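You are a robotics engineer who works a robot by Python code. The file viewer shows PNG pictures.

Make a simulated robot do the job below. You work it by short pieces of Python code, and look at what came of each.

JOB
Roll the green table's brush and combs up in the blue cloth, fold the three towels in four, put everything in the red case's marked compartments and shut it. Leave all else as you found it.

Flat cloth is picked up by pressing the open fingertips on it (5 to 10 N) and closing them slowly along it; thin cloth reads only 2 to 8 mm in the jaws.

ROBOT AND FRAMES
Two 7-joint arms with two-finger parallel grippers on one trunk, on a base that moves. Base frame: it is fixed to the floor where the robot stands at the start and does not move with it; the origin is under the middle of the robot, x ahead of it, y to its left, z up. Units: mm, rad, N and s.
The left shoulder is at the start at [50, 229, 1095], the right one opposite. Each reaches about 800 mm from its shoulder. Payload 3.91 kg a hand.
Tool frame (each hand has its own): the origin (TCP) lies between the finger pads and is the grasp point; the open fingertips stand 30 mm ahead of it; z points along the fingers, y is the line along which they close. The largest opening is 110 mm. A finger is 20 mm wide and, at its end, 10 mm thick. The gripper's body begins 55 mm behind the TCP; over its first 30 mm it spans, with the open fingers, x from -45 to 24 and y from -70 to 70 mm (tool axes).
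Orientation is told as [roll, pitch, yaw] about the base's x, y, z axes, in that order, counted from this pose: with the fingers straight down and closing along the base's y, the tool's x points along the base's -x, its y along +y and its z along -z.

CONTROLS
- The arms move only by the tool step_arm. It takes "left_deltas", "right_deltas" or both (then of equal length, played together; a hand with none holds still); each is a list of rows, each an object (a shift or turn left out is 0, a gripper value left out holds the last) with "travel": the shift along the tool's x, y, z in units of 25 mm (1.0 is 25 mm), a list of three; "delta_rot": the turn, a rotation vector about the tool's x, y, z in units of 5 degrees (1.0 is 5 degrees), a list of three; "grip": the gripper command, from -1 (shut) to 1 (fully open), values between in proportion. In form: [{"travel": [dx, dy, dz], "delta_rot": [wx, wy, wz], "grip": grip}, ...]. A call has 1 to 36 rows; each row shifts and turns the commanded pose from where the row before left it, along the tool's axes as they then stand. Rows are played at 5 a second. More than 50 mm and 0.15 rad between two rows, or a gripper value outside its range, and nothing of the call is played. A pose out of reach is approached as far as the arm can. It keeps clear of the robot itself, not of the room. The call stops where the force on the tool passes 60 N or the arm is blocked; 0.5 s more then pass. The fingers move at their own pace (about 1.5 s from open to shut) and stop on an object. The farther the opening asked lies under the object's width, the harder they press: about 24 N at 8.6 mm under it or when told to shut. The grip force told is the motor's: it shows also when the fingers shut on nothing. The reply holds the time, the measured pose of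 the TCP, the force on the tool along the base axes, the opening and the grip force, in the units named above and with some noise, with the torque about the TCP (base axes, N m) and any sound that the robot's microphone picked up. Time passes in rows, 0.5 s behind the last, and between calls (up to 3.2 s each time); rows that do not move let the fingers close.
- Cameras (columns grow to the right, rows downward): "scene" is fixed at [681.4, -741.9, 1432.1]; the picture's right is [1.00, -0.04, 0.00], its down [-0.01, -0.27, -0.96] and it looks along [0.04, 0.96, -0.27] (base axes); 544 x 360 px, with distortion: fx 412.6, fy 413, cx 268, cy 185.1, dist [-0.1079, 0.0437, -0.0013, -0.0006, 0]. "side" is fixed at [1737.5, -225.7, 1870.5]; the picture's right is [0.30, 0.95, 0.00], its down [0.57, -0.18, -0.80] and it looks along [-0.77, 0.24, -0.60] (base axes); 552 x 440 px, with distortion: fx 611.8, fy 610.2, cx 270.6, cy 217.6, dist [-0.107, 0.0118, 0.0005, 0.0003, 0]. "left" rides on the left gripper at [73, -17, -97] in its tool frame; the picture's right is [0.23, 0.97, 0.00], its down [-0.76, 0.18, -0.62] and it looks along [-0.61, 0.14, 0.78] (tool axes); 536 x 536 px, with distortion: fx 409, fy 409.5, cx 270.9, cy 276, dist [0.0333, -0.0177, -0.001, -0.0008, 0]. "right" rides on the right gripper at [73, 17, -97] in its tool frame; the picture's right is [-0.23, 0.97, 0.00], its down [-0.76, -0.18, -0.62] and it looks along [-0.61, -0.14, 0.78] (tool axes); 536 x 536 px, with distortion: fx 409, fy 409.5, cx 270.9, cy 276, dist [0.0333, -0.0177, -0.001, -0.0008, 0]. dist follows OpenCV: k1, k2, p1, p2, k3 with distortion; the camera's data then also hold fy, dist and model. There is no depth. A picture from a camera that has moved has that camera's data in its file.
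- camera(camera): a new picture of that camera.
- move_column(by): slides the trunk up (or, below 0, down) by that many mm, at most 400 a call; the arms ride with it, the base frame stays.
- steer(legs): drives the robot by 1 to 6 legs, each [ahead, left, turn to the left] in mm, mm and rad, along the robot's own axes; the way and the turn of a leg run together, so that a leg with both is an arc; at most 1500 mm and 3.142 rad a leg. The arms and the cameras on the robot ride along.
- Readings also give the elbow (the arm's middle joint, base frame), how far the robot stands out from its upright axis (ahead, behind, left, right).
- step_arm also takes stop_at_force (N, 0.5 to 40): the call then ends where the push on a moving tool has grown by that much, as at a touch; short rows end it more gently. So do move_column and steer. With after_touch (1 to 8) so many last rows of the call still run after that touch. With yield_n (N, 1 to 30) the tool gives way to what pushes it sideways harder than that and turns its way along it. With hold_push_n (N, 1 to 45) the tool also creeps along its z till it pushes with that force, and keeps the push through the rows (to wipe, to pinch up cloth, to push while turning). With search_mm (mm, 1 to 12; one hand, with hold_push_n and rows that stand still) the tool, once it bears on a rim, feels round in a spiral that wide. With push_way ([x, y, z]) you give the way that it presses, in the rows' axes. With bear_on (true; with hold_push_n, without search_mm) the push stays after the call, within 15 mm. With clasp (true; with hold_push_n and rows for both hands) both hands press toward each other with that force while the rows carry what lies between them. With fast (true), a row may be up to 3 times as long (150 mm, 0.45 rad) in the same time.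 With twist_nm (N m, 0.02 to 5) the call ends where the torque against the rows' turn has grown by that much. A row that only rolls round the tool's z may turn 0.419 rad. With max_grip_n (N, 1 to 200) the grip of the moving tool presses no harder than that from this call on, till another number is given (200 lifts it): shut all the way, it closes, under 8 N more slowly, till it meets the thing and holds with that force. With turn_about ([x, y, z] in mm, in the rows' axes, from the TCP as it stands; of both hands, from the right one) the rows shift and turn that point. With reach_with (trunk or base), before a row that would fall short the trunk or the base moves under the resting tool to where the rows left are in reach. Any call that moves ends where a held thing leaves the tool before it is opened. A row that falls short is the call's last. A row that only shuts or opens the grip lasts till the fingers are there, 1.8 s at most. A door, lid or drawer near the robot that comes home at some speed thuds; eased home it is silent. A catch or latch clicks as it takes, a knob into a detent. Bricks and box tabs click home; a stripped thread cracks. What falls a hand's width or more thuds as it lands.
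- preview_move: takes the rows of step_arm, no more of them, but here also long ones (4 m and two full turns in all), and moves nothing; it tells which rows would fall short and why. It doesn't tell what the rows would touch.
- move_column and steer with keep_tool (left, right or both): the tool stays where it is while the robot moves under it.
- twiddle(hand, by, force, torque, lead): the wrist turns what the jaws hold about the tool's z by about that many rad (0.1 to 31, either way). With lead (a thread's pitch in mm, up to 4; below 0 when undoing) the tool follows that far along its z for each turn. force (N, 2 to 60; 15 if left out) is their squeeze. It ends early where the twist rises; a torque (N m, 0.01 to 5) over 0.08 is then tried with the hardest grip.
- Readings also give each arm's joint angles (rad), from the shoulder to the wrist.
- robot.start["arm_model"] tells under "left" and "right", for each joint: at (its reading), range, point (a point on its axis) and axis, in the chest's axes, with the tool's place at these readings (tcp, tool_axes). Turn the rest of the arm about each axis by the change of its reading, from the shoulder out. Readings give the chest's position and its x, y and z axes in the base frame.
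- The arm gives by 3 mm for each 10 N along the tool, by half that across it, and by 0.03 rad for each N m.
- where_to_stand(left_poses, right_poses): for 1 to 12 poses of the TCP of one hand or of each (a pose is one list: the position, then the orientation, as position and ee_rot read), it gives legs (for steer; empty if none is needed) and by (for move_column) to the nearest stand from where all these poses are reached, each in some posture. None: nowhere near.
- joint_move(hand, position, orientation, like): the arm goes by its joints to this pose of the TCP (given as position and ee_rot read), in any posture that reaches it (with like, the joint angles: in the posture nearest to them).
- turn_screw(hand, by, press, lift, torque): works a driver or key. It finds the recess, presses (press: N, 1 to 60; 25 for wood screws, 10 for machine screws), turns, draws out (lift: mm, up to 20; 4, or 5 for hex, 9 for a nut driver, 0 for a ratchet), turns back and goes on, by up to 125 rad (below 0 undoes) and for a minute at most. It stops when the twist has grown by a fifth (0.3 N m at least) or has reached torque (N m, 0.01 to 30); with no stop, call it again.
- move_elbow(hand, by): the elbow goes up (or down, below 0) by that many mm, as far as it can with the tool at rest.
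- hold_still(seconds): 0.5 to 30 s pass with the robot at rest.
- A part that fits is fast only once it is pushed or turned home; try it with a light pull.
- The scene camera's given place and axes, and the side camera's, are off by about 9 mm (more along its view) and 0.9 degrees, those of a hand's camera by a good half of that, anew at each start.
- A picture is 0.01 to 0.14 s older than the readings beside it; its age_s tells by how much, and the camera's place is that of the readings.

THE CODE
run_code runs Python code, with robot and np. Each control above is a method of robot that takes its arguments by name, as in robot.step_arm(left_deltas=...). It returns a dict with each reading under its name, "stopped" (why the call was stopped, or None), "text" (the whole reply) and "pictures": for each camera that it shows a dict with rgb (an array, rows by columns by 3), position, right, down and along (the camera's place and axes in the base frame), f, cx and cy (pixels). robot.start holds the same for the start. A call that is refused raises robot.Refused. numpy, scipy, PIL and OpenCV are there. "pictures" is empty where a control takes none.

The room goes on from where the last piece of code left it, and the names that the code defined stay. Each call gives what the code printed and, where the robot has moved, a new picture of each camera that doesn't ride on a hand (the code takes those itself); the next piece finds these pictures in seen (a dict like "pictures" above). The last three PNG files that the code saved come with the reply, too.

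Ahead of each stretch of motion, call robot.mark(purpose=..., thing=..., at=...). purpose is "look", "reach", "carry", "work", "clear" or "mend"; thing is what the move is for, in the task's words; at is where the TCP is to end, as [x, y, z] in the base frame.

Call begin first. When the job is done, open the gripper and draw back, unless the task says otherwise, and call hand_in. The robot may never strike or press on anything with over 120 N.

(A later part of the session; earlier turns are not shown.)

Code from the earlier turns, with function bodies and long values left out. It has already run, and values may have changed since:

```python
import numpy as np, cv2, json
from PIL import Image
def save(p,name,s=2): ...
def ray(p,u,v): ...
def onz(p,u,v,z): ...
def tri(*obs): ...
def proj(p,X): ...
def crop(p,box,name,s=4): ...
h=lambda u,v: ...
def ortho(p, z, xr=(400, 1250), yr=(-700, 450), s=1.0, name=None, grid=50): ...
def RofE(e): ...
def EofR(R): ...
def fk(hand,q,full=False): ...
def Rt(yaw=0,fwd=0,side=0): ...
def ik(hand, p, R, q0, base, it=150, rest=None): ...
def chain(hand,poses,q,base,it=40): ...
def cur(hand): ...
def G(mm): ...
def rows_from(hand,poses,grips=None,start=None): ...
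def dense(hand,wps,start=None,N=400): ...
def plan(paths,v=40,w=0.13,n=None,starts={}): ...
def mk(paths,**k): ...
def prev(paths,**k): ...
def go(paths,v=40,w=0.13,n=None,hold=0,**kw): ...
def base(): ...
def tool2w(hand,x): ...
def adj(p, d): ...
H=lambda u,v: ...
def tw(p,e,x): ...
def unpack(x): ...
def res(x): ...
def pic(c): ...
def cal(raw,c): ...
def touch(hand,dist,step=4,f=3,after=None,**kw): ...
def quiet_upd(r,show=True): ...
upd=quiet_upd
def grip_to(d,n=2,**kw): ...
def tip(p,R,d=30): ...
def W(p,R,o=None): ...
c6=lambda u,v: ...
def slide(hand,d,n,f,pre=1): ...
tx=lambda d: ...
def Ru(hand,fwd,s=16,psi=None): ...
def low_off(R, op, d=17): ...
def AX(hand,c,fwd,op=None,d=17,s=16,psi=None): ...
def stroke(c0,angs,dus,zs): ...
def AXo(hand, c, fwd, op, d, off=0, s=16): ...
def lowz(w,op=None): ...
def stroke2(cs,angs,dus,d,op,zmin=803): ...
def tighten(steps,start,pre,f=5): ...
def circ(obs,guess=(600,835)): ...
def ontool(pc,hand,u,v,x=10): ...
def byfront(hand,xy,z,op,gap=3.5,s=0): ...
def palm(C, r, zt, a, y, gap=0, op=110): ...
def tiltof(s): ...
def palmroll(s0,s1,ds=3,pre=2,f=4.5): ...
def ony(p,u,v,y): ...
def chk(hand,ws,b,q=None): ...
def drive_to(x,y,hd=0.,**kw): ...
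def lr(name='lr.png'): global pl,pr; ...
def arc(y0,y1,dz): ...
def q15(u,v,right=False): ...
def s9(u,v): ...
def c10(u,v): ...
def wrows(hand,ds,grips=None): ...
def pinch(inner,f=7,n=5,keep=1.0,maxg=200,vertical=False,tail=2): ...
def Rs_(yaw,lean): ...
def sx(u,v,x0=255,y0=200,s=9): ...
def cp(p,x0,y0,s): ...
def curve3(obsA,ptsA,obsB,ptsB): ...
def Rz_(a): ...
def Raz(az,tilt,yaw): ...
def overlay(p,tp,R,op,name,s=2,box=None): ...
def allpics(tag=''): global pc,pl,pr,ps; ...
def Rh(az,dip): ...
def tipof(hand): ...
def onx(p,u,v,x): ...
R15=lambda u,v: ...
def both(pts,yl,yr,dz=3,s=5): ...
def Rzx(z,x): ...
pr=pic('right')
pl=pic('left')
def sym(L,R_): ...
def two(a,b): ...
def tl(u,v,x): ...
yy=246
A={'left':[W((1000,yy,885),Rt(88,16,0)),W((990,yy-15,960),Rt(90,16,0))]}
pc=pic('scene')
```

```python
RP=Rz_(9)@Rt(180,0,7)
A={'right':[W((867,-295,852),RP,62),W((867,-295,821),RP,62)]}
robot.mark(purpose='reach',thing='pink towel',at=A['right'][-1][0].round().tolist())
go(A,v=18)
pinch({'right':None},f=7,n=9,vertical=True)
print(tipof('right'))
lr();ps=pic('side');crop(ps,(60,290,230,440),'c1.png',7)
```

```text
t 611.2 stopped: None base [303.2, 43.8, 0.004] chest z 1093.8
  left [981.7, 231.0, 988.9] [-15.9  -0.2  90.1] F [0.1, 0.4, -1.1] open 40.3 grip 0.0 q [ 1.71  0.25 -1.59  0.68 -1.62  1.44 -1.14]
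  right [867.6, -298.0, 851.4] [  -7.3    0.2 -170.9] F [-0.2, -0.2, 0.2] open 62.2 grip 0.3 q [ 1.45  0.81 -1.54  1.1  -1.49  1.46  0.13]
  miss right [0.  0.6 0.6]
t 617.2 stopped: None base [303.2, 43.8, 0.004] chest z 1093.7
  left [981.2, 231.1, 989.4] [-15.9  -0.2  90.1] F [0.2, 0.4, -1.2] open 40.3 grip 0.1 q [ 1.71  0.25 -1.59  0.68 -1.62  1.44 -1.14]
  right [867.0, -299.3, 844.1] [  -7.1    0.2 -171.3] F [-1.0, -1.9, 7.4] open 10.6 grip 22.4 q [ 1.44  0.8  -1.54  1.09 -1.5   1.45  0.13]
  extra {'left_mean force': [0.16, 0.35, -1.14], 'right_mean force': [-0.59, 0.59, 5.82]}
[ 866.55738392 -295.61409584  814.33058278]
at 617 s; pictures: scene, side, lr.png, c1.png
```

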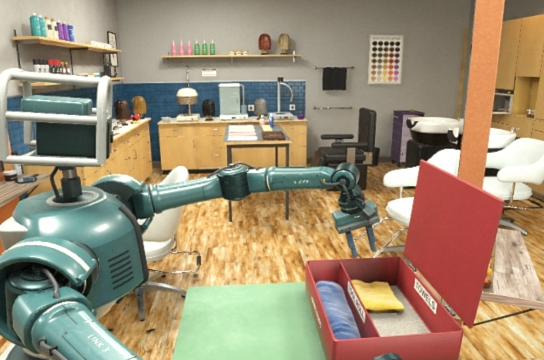

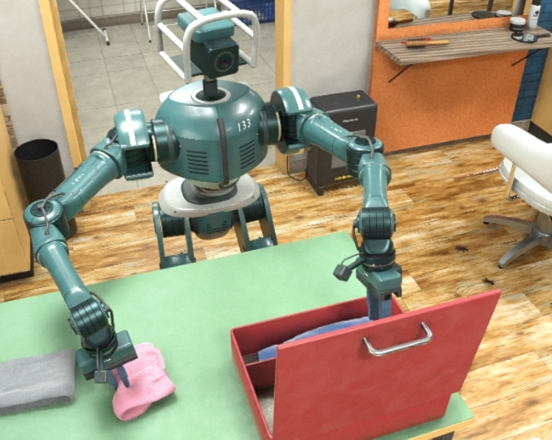

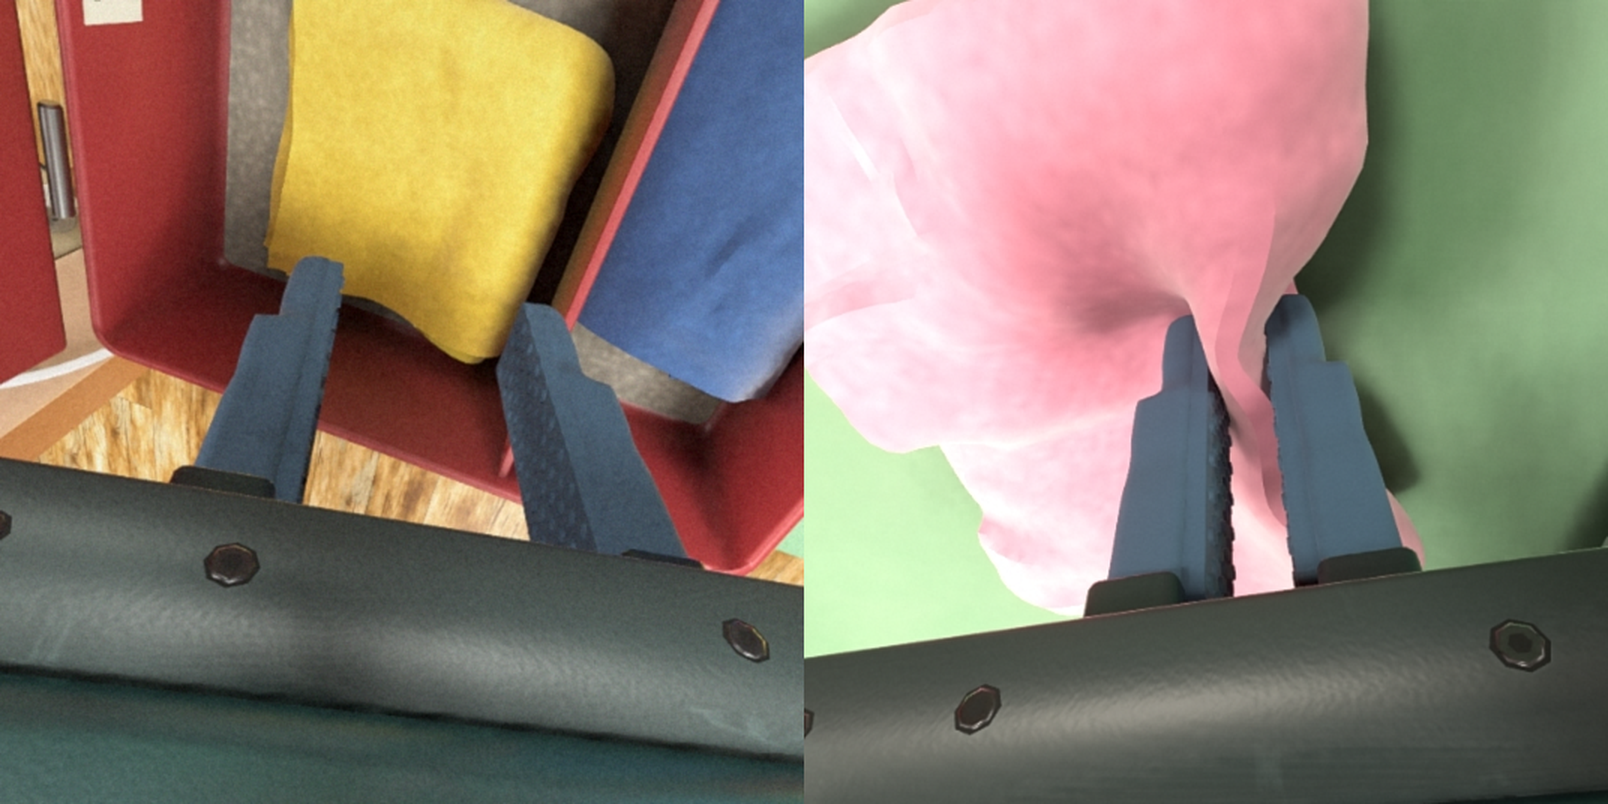

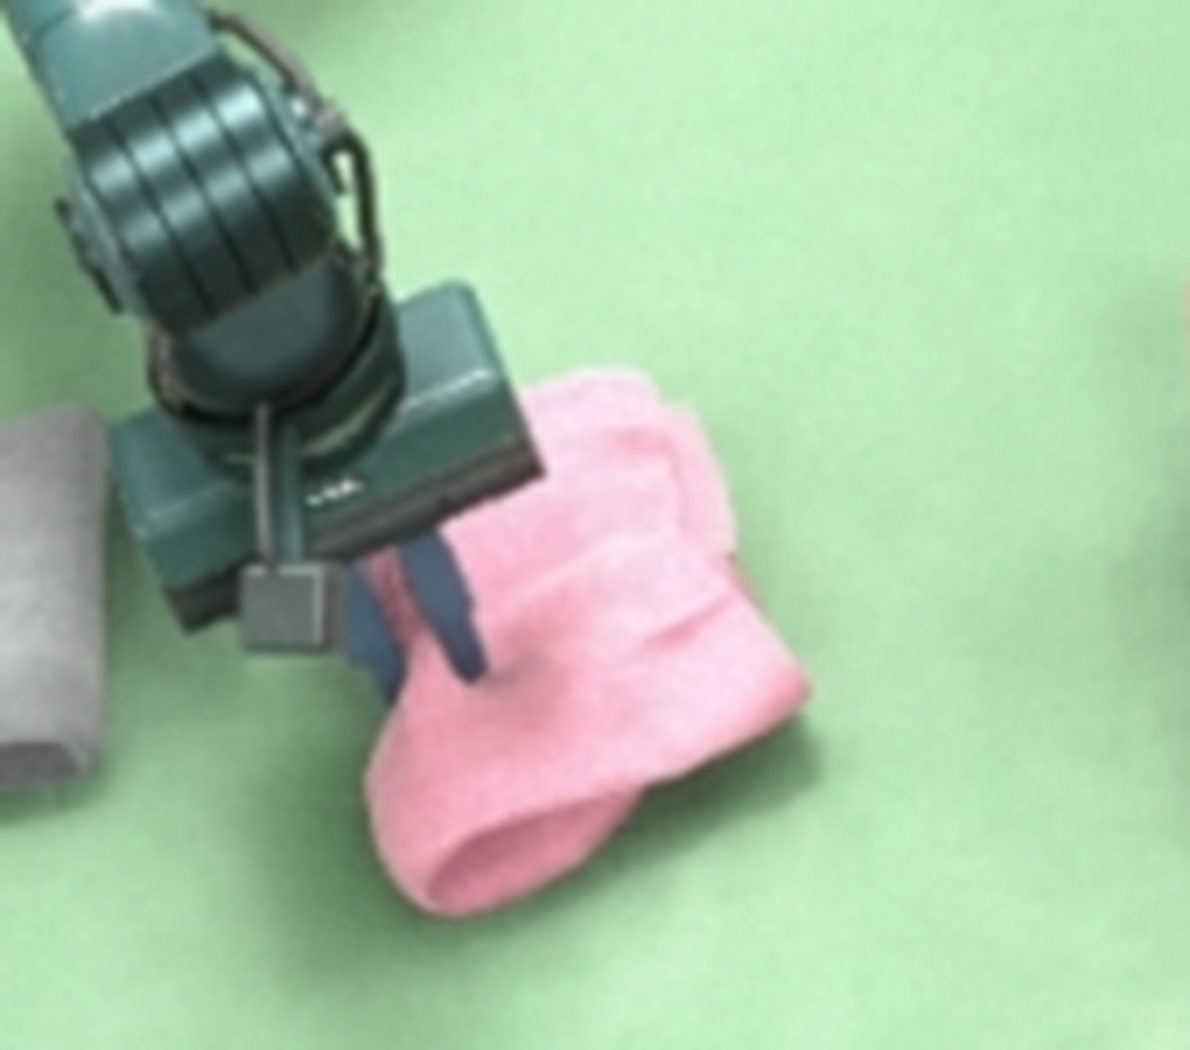

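```python
A={'right':[W((866,-292,880),Rz_(9)@Rt(180,0,4)),W((866,-288,950),Rt(170,0,0)),W((868,-282,1035),Rz_(-30)@Rt(90,6,0))]}
prev(A,v=20,w=0.12)
robot.mark(purpose='carry',thing='pink towel',at=[1000,55,868])
go(A,v=20,w=0.12)
lr();ps=pic('side');crop(ps,(40,240,210,400),'c1.png',7)
```

```text
24 rows: every row is in reach
t 622.5 stopped: None base [303.2, 43.8, 0.004] chest z 1093.2
  left [981.8, 230.8, 988.9] [-15.9  -0.3  90.1] F [0.0, 0.2, -1.0] open 40.3 grip 0.1 q [ 1.71  0.25 -1.59  0.68 -1.62  1.44 -1.14]
  right [866.5, -280.3, 1061.3] [-5.6  0.1 60.1] F [0.0, -0.5, -0.6] open 8.4 grip 23.9 q [ 1.85  0.74 -1.52  1.17 -1.56  1.81  2.52]
  miss right [ 1.2  0.1 -3.5]
at 624 s; pictures: scene, side, lr.png, c1.png
```

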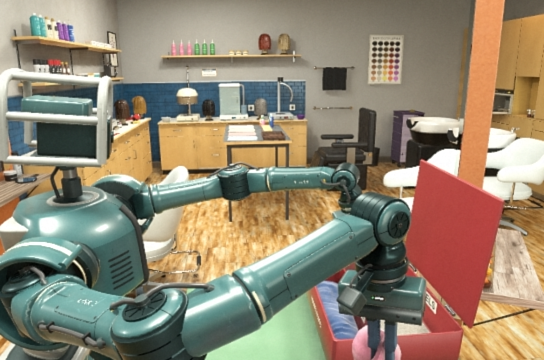

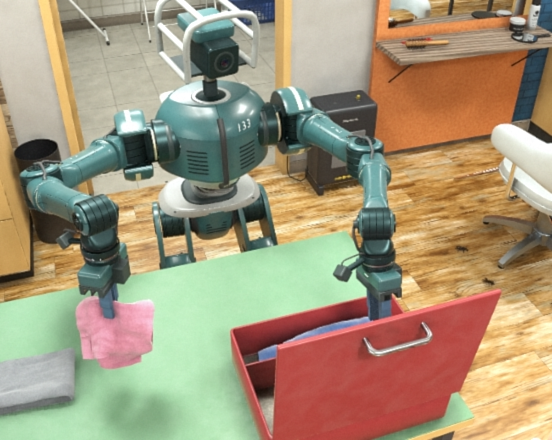

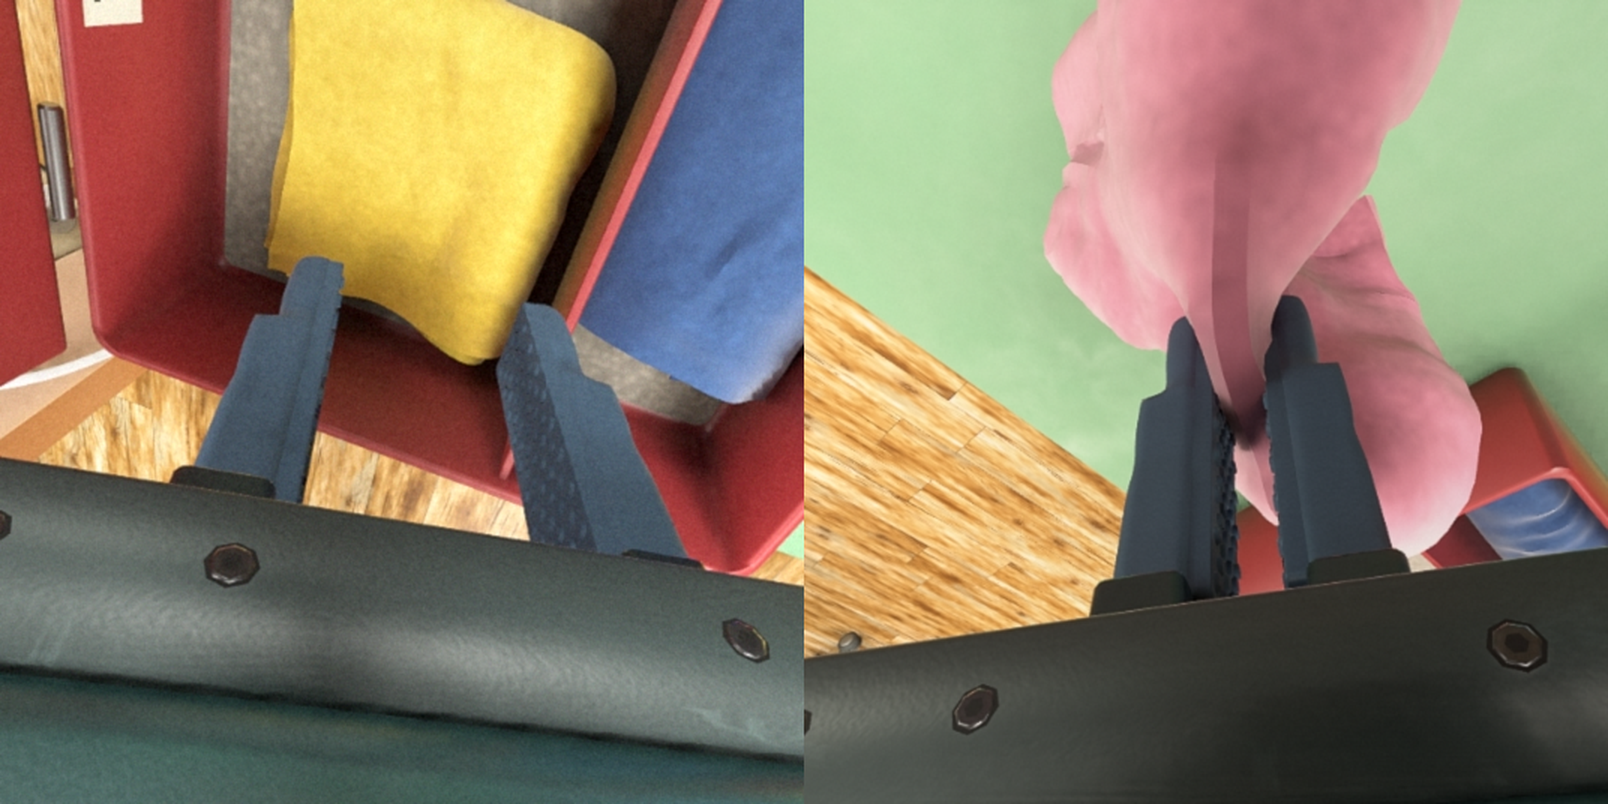

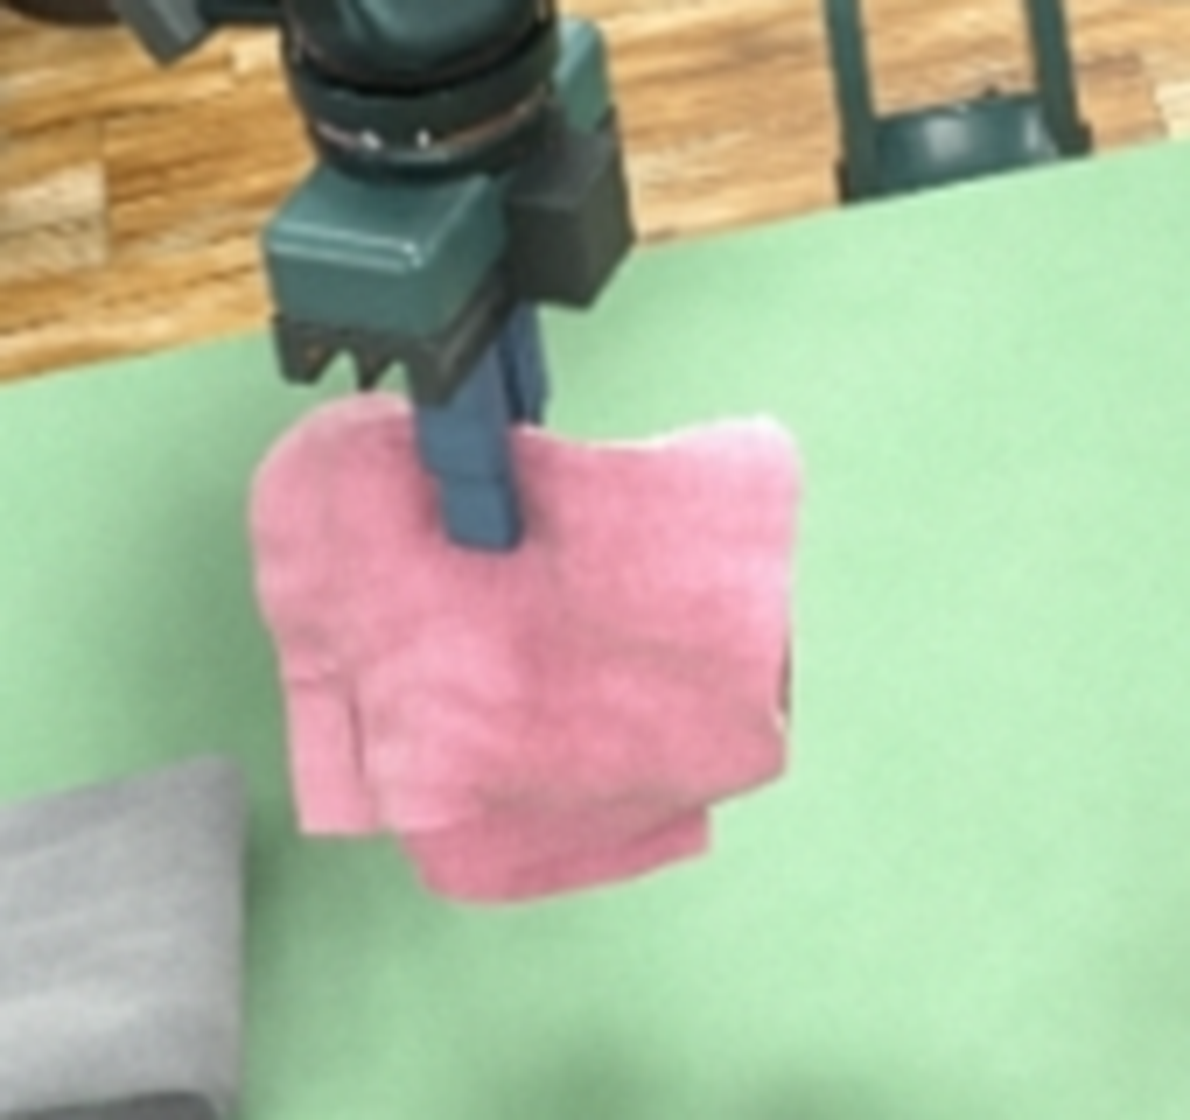

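```python
C=cp(ps,40,240,7)
print([onx(*C(500,905),x).round() for x in(870,900)],[onx(*C(305,830),x).round() for x in(860,890)],[onx(*C(705,850),x).round() for x in(880,910)])
go({'right':[W((868,-282,1062),Rz_(-30)@Rt(90,8,0))]},v=18)
upd(robot.steer(legs=[[0,0,0.52]]))
print(tipof('left'),tipof('right'))
allpics();crop(pc,(320,180,480,360),'c1.png',6)
```

```text
[array([ 870., -309.,  873.]), array([ 900., -306.,  908.])] [array([ 860., -357.,  912.]), array([ 890., -353.,  945.])] [array([ 880., -247.,  889.]), array([ 910., -246.,  923.])]
t 624.5 stopped: None base [303.2, 43.8, 0.004] chest z 1093.2
  left [981.8, 230.8, 988.9] [-15.9  -0.3  90.1] F [0.0, 0.1, -1.0] open 40.3 grip 0.1 q [ 1.71  0.25 -1.59  0.68 -1.62  1.44 -1.14]
  right [864.1, -279.1, 1092.0] [-8.   0.1 60.2] F [0.0, -0.2, -0.6] open 8.4 grip 23.7 q [ 1.9   0.74 -1.51  1.17 -1.57  1.85  2.52]
  miss right [-0.3  0.8  0.3]
t 627.0 stopped: None base [301.0, 47.9, 0.515] chest z 1093.3
  left [803.4, 541.7, 988.7] [-15.9  -0.1 119.4] F [-0.1, 0.1, -0.8] open 40.3 grip 0.0 q [ 1.71  0.26 -1.59  0.68 -1.61  1.44 -1.14]
  right [951.5, 39.4, 1091.5] [-8.   0.  89.5] F [0.0, -0.1, -0.8] open 8.4 grip 23.9 q [ 1.9   0.73 -1.51  1.16 -1.57  1.85  2.52]
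[810.51891281 545.77826922 959.84365233] [ 955.68613148   39.36317647 1061.79352011]
at 629 s; pictures: scene, side, lr.png, fx.png, c1.png
```

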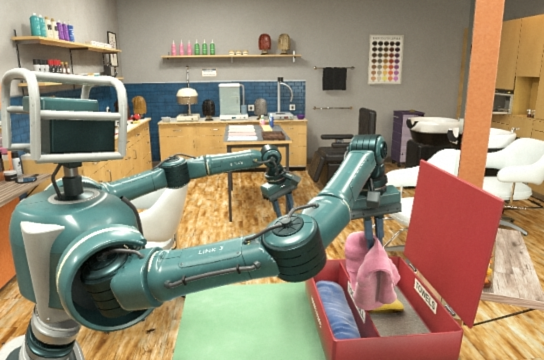

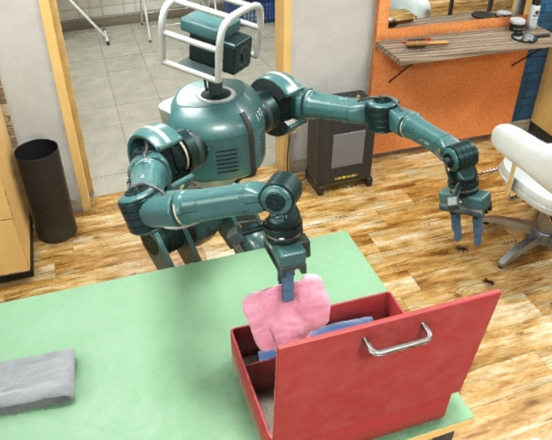

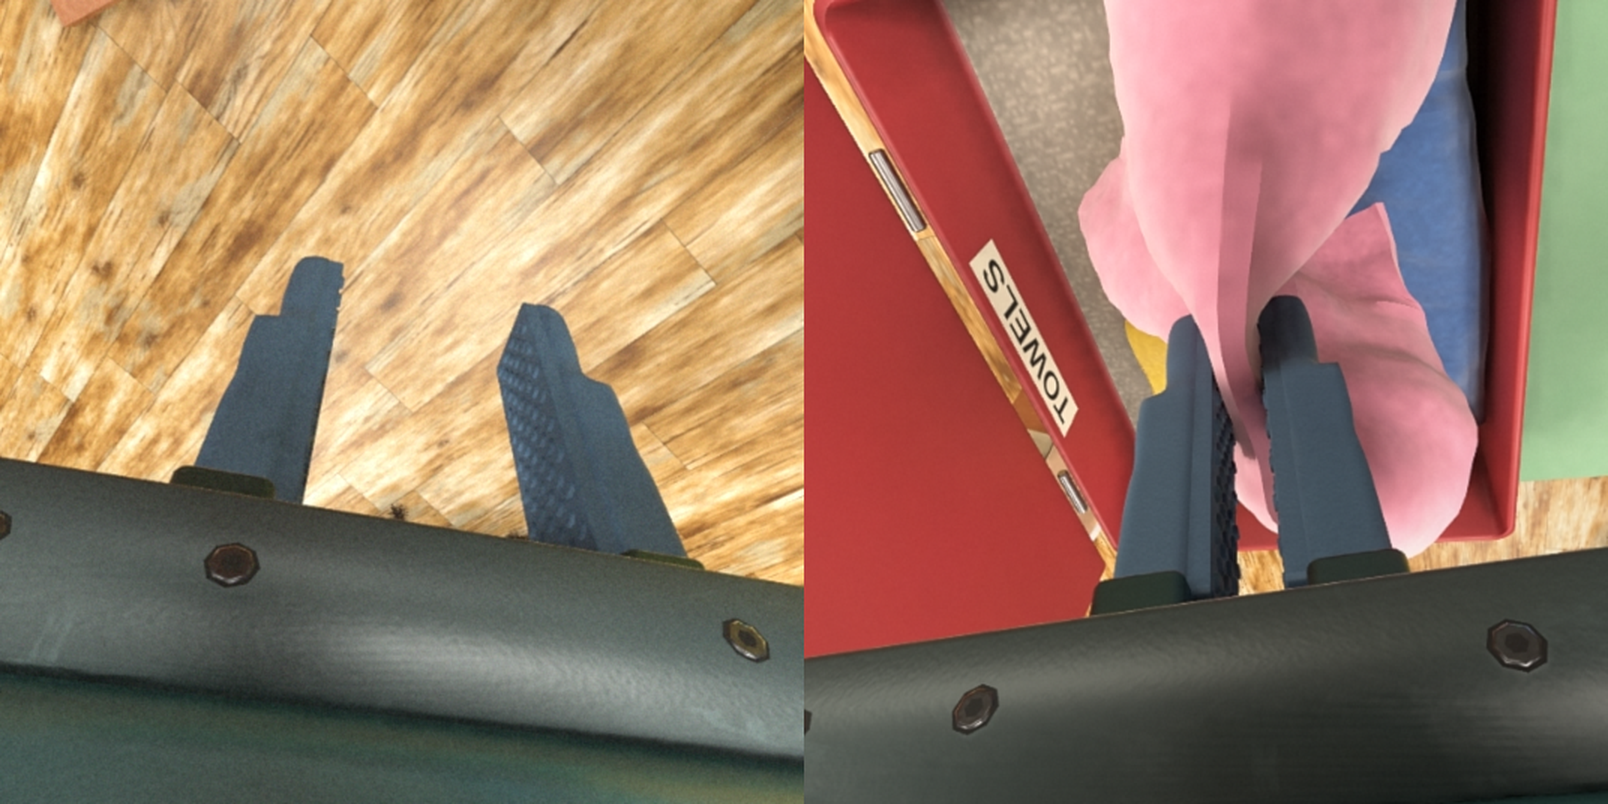

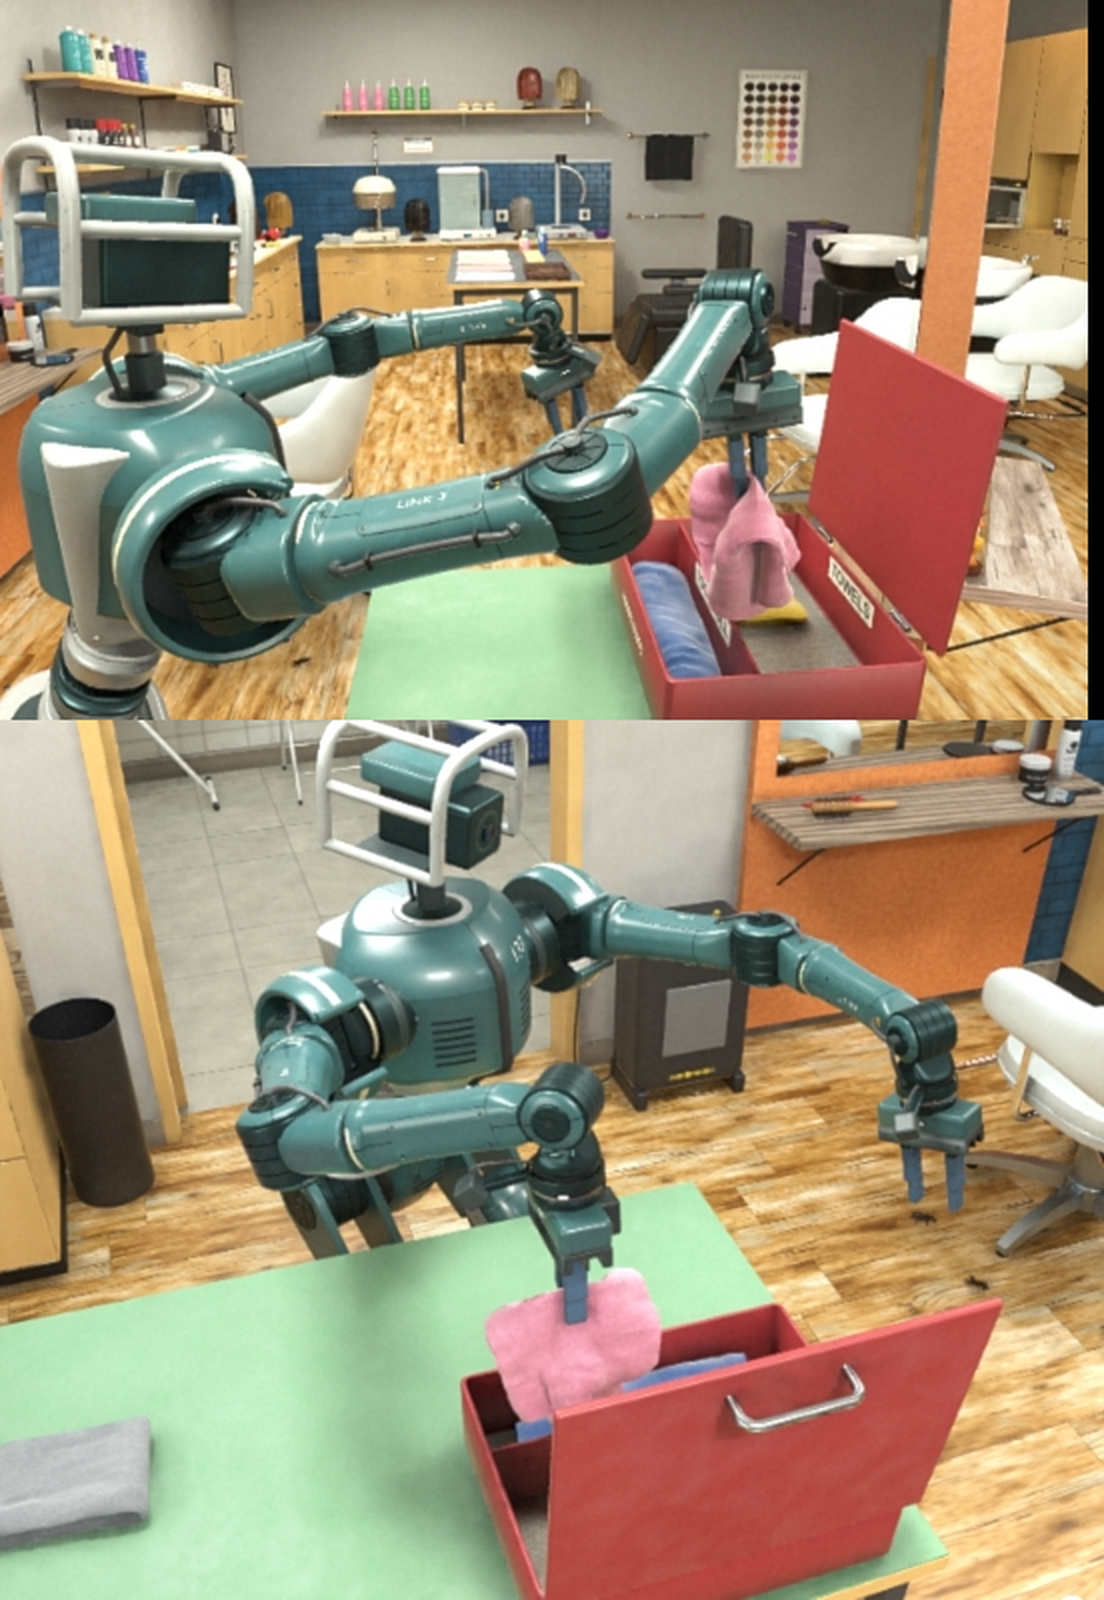

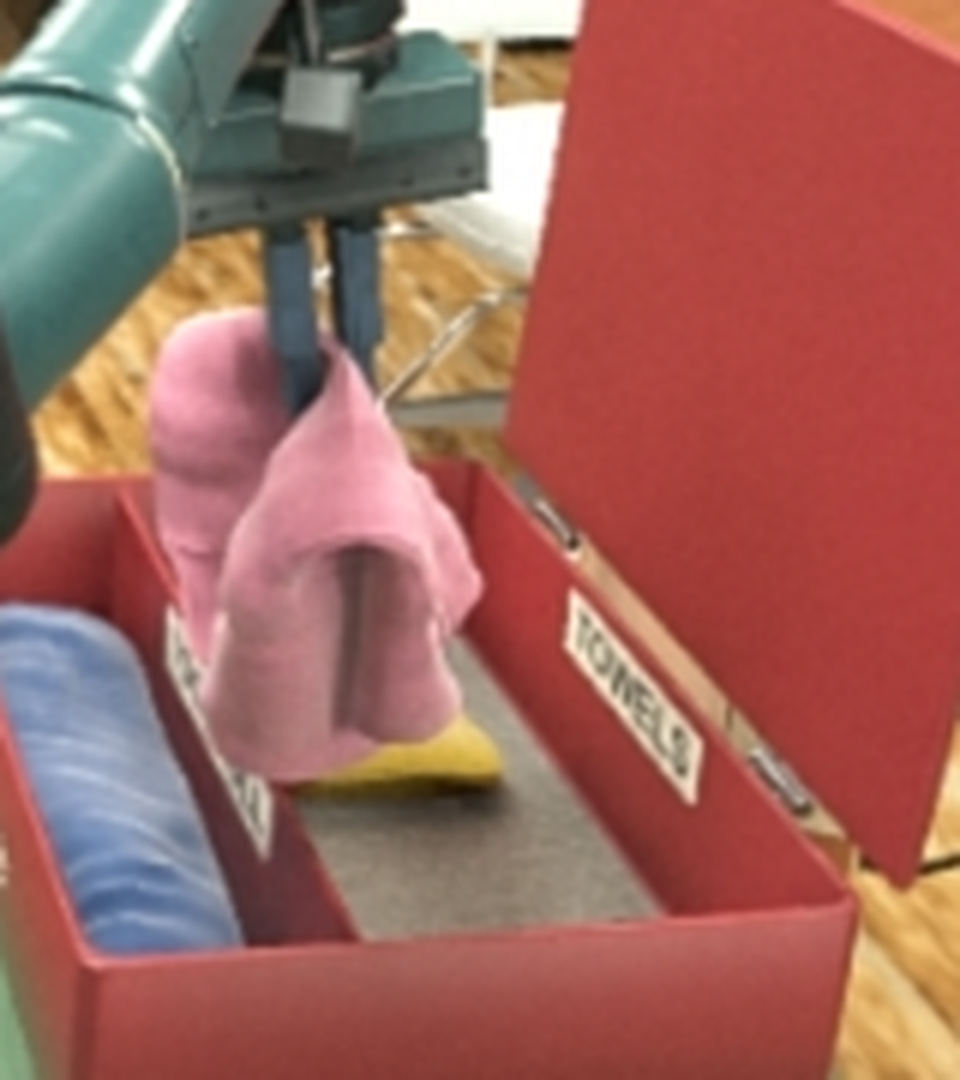

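```python
for uv in [(818,8),(1555,5),(1512,535),(880,150),(1075,490),(940,5)]:
    print(uv,onz(*R15(*uv),902).round())
yp=62
A={'right':[W((1030,56,1025),Rt(90,24,0)),W((1072,yp,965),Rt(86,38,0)),W((1076,yp,918),Rt(84,42,0))]}
prev(A,v=20,w=0.1)
go(A,v=20,w=0.1)
lr();pc=pic('scene');crop(pc,(330,200,480,360),'c1.png',7)
```

```text
(818, 8) [1132.  -45.  902.]
(1555, 5) [852.  18. 902.]
(1512, 535) [851. 313. 902.]
(880, 150) [1139.   10.  902.]
(1075, 490) [1135.  242.  902.]
(940, 5) [1080.  -35.  902.]
12 rows: every row is in reach
t 631.7 stopped: None base [301.0, 47.9, 0.515] chest z 1093.4
  left [803.2, 541.8, 989.0] [-15.9  -0.1 119.4] F [0.2, 0.3, -0.6] open 40.3 grip 0.0 q [ 1.71  0.26 -1.59  0.68 -1.61  1.44 -1.14]
  right [1055.4, 62.6, 939.8] [-41.8  -3.9  85.6] F [0.2, -0.2, -0.5] open 8.4 grip 23.8 q [ 1.62  0.77 -1.69  1.3  -2.19  1.17  2.89]
  miss right [-0.5  0.6 -0.5]
at 632 s; pictures: scene, side, lr.png, c1.png
```

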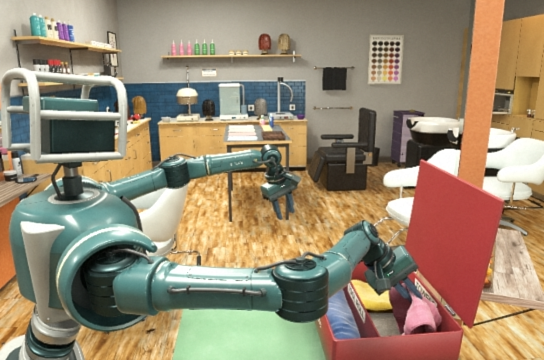

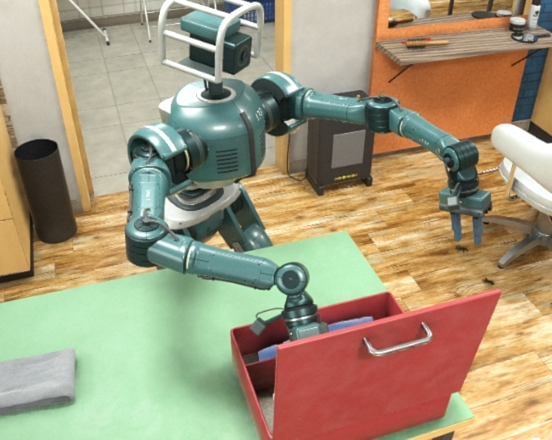

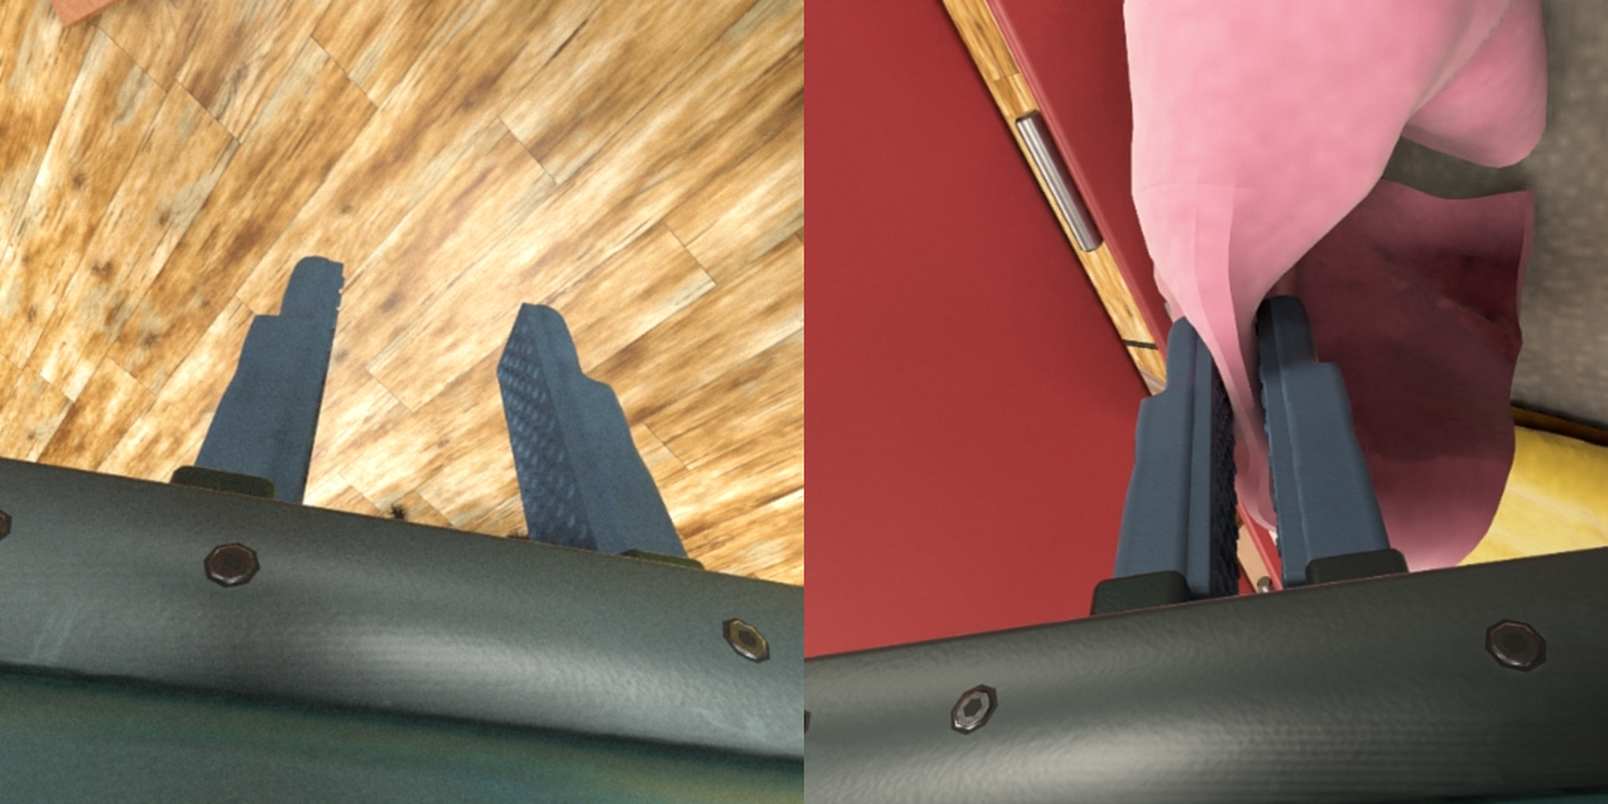

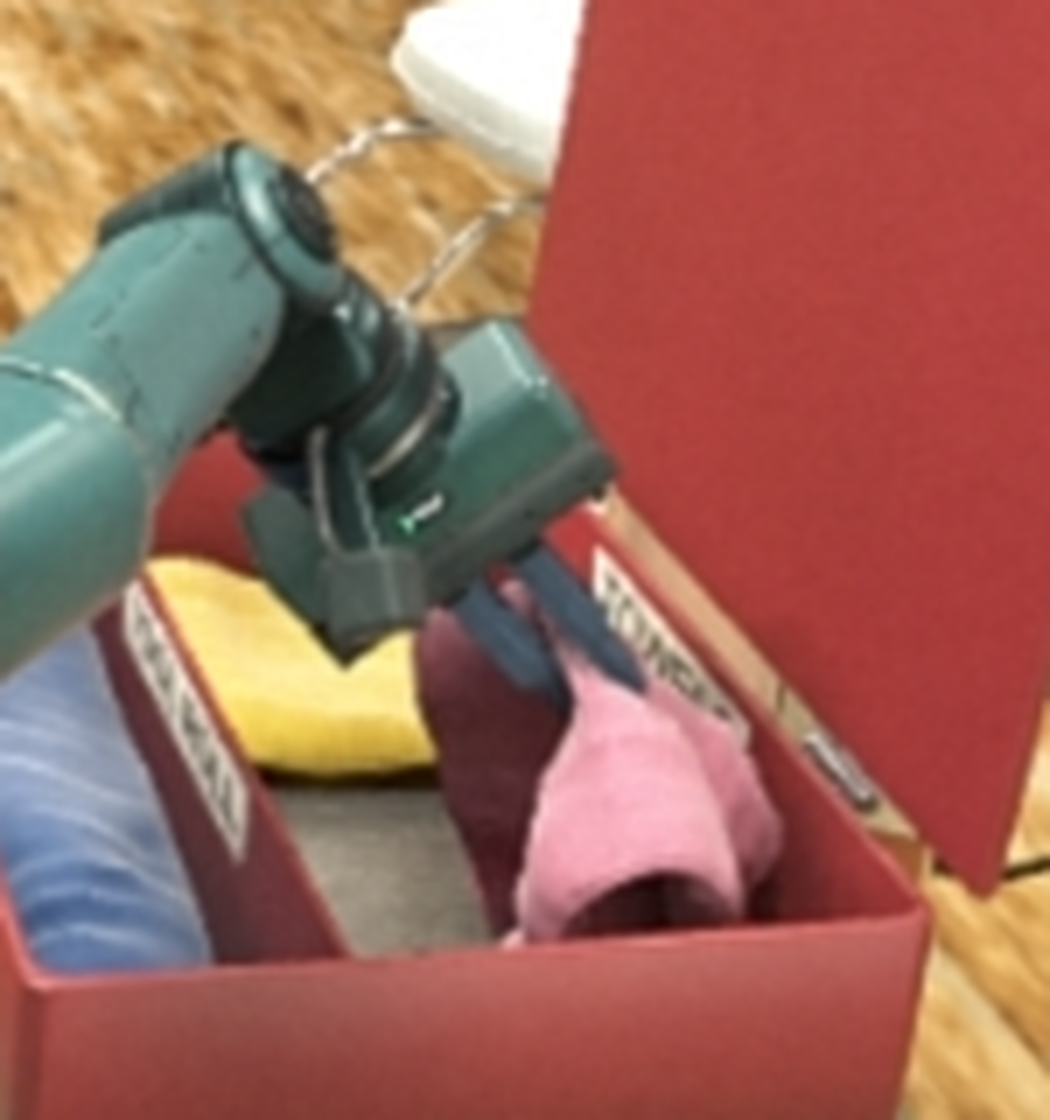

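```python
for uv in [(1530,195),(1520,345),(1510,420),(1470,555),(1380,182),(1450,200),(1510,165),(1545,110),(1540,20),(1410,137)]:
    print(uv,[onz(*R15(*uv),z).round() for z in(812,840,870,900)])
C=cp(pc,330,200,7)
for uv in [(420,640),(440,780),(490,930),(520,880),(510,935),(780,830)]:
    print('S',uv,[ony(*C(*uv),y) for y in(-10,60,130)])
im=pr['rgb'].astype(float);im=(255*(im/255)**0.55).astype(np.uint8)
Image.fromarray(im).crop((250,0,536,400)).resize((858,1200),Image.LANCZOS).save('c2.png')
```

```text
(1530, 195) [array([1054.,   82.,  812.]), array([1043.,   68.,  840.]), array([1031.,   53.,  870.]), array([1019.,   38.,  900.])]
(1520, 345) [array([1058.,  138.,  812.]), array([1046.,  115.,  840.]), array([1034.,   91.,  870.]), array([1021.,   67.,  900.])]
(1510, 420) [array([1063.,  176.,  812.]), array([1051.,  148.,  840.]), array([1037.,  117.,  870.]), array([1024.,   87.,  900.])]
(1470, 555) [array([1088.,  280.,  812.]), array([1072.,  236.,  840.]), array([1054.,  189.,  870.]), array([1037.,  142.,  900.])]
(1380, 182) [array([1103.,   76.,  812.]), array([1084.,   63.,  840.]), array([1064.,   49.,  870.]), array([1045.,   35.,  900.])]
(1450, 200) [array([1078.,   83.,  812.]), array([1064.,   69.,  840.]), array([1048.,   54.,  870.]), array([1032.,   39.,  900.])]
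(1510, 165) [array([1059.,   72.,  812.]), array([1047.,   60.,  840.]), array([1034.,   46.,  870.]), array([1022.,   33.,  900.])]
(1545, 110) [array([1049.,   58.,  812.]), array([1039.,   47.,  840.]), array([1028.,   36.,  870.]), array([1017.,   25.,  900.])]
(1540, 20) [array([1050.,   36.,  812.]), array([1040.,   29.,  840.]), array([1029.,   21.,  870.]), array([1017.,   14.,  900.])]
(1410, 137) [array([1089.,   61.,  812.]), array([1073.,   51.,  840.]), array([1055.,   39.,  870.]), array([1038.,   27.,  900.])]
S (420, 640) [array([977., -10., 984.]), array([1005.,   60.,  942.]), array([1032.,  130.,  900.])]
S (440, 780) [array([988., -10., 935.]), array([1017.,   60.,  888.]), array([1046.,  130.,  841.])]
S (490, 930) [array([1010.,  -10.,  879.]), array([1041.,   60.,  827.]), array([1072.,  130.,  775.])]
S (520, 880) [array([1018.,  -10.,  897.]), array([1049.,   60.,  847.]), array([1081.,  130.,  796.])]
S (510, 935) [array([1017.,  -10.,  877.]), array([1048.,   60.,  824.]), array([1080.,  130.,  772.])]
S (780, 830) [array([1101.,  -10.,  910.]), array([1141.,   60.,  860.]), array([1180.,  130.,  811.])]
at 632 s; pictures: c2.png
```

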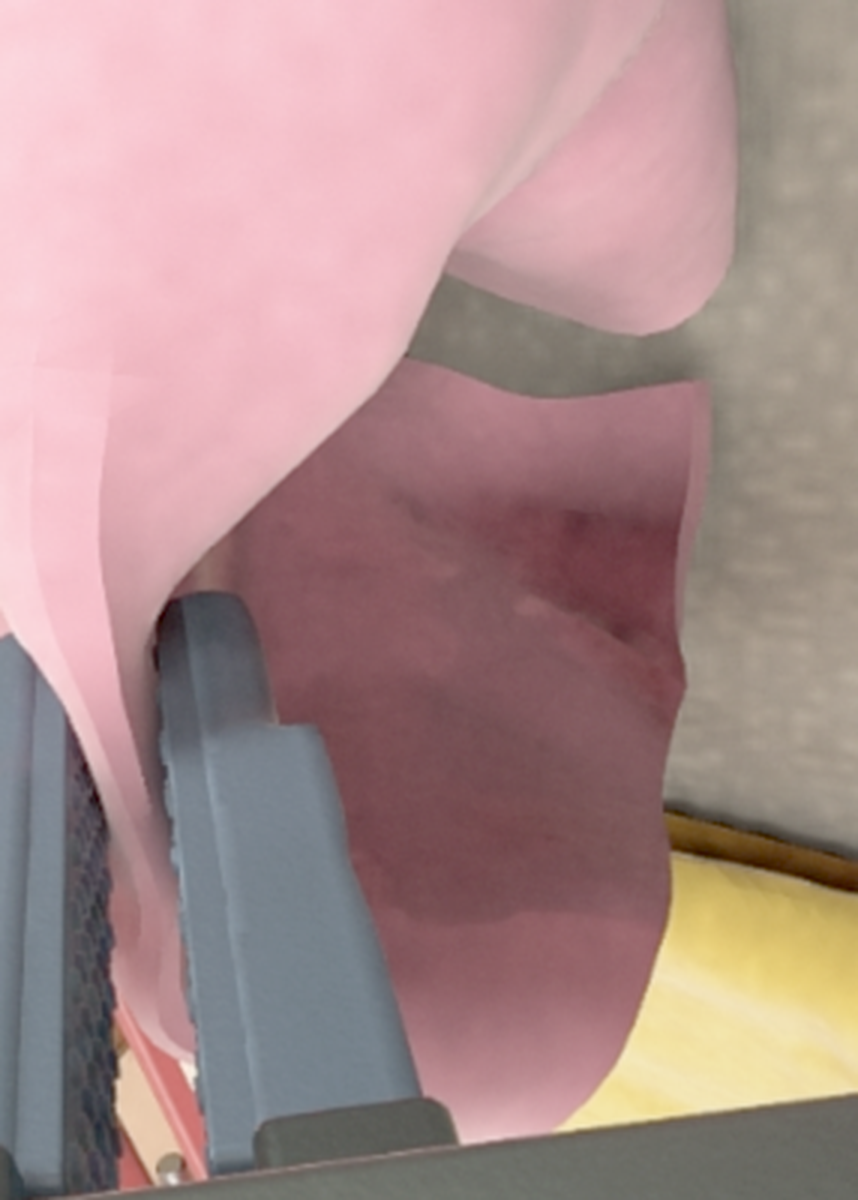

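```python
A={'right':[W((1052,yp,985),Rt(92,24,0)),W((1022,yp,1035),Rt(135,9,0)),W((1020,yp,1042),Rt(200,8,0)),W((1030,yp,1030),Rt(270,16,0))]}
prev(A,v=22,w=0.135)
robot.mark(purpose='mend',thing='pink towel',at=A['right'][-1][0].round().tolist())
go(A,v=22,w=0.135)
lr();pc=pic('scene');ps=pic('side');crop(pc,(330,180,480,360),'c1.png',6);crop(ps,(220,250,380,400),'c2.png',6)
```

```text
28 rows: every row is in reach
t 638.2 stopped: None base [301.0, 47.9, 0.515] chest z 1093.4
  left [803.3, 541.8, 988.8] [-15.9  -0.1 119.4] F [0.4, 0.3, -0.9] open 40.3 grip 0.0 q [ 1.71  0.26 -1.59  0.68 -1.61  1.44 -1.14]
  right [1022.6, 62.0, 1058.7] [ 15.9   0.  -89.9] F [0.1, -0.2, -0.6] open 7.8 grip 22.2 q [ 1.84  0.6  -1.58  0.89 -1.69  1.63 -0.78]
  miss right [ 0.9  0.  -0.1]
at 640 s; pictures: scene, side, lr.png, c1.png, c2.png
```

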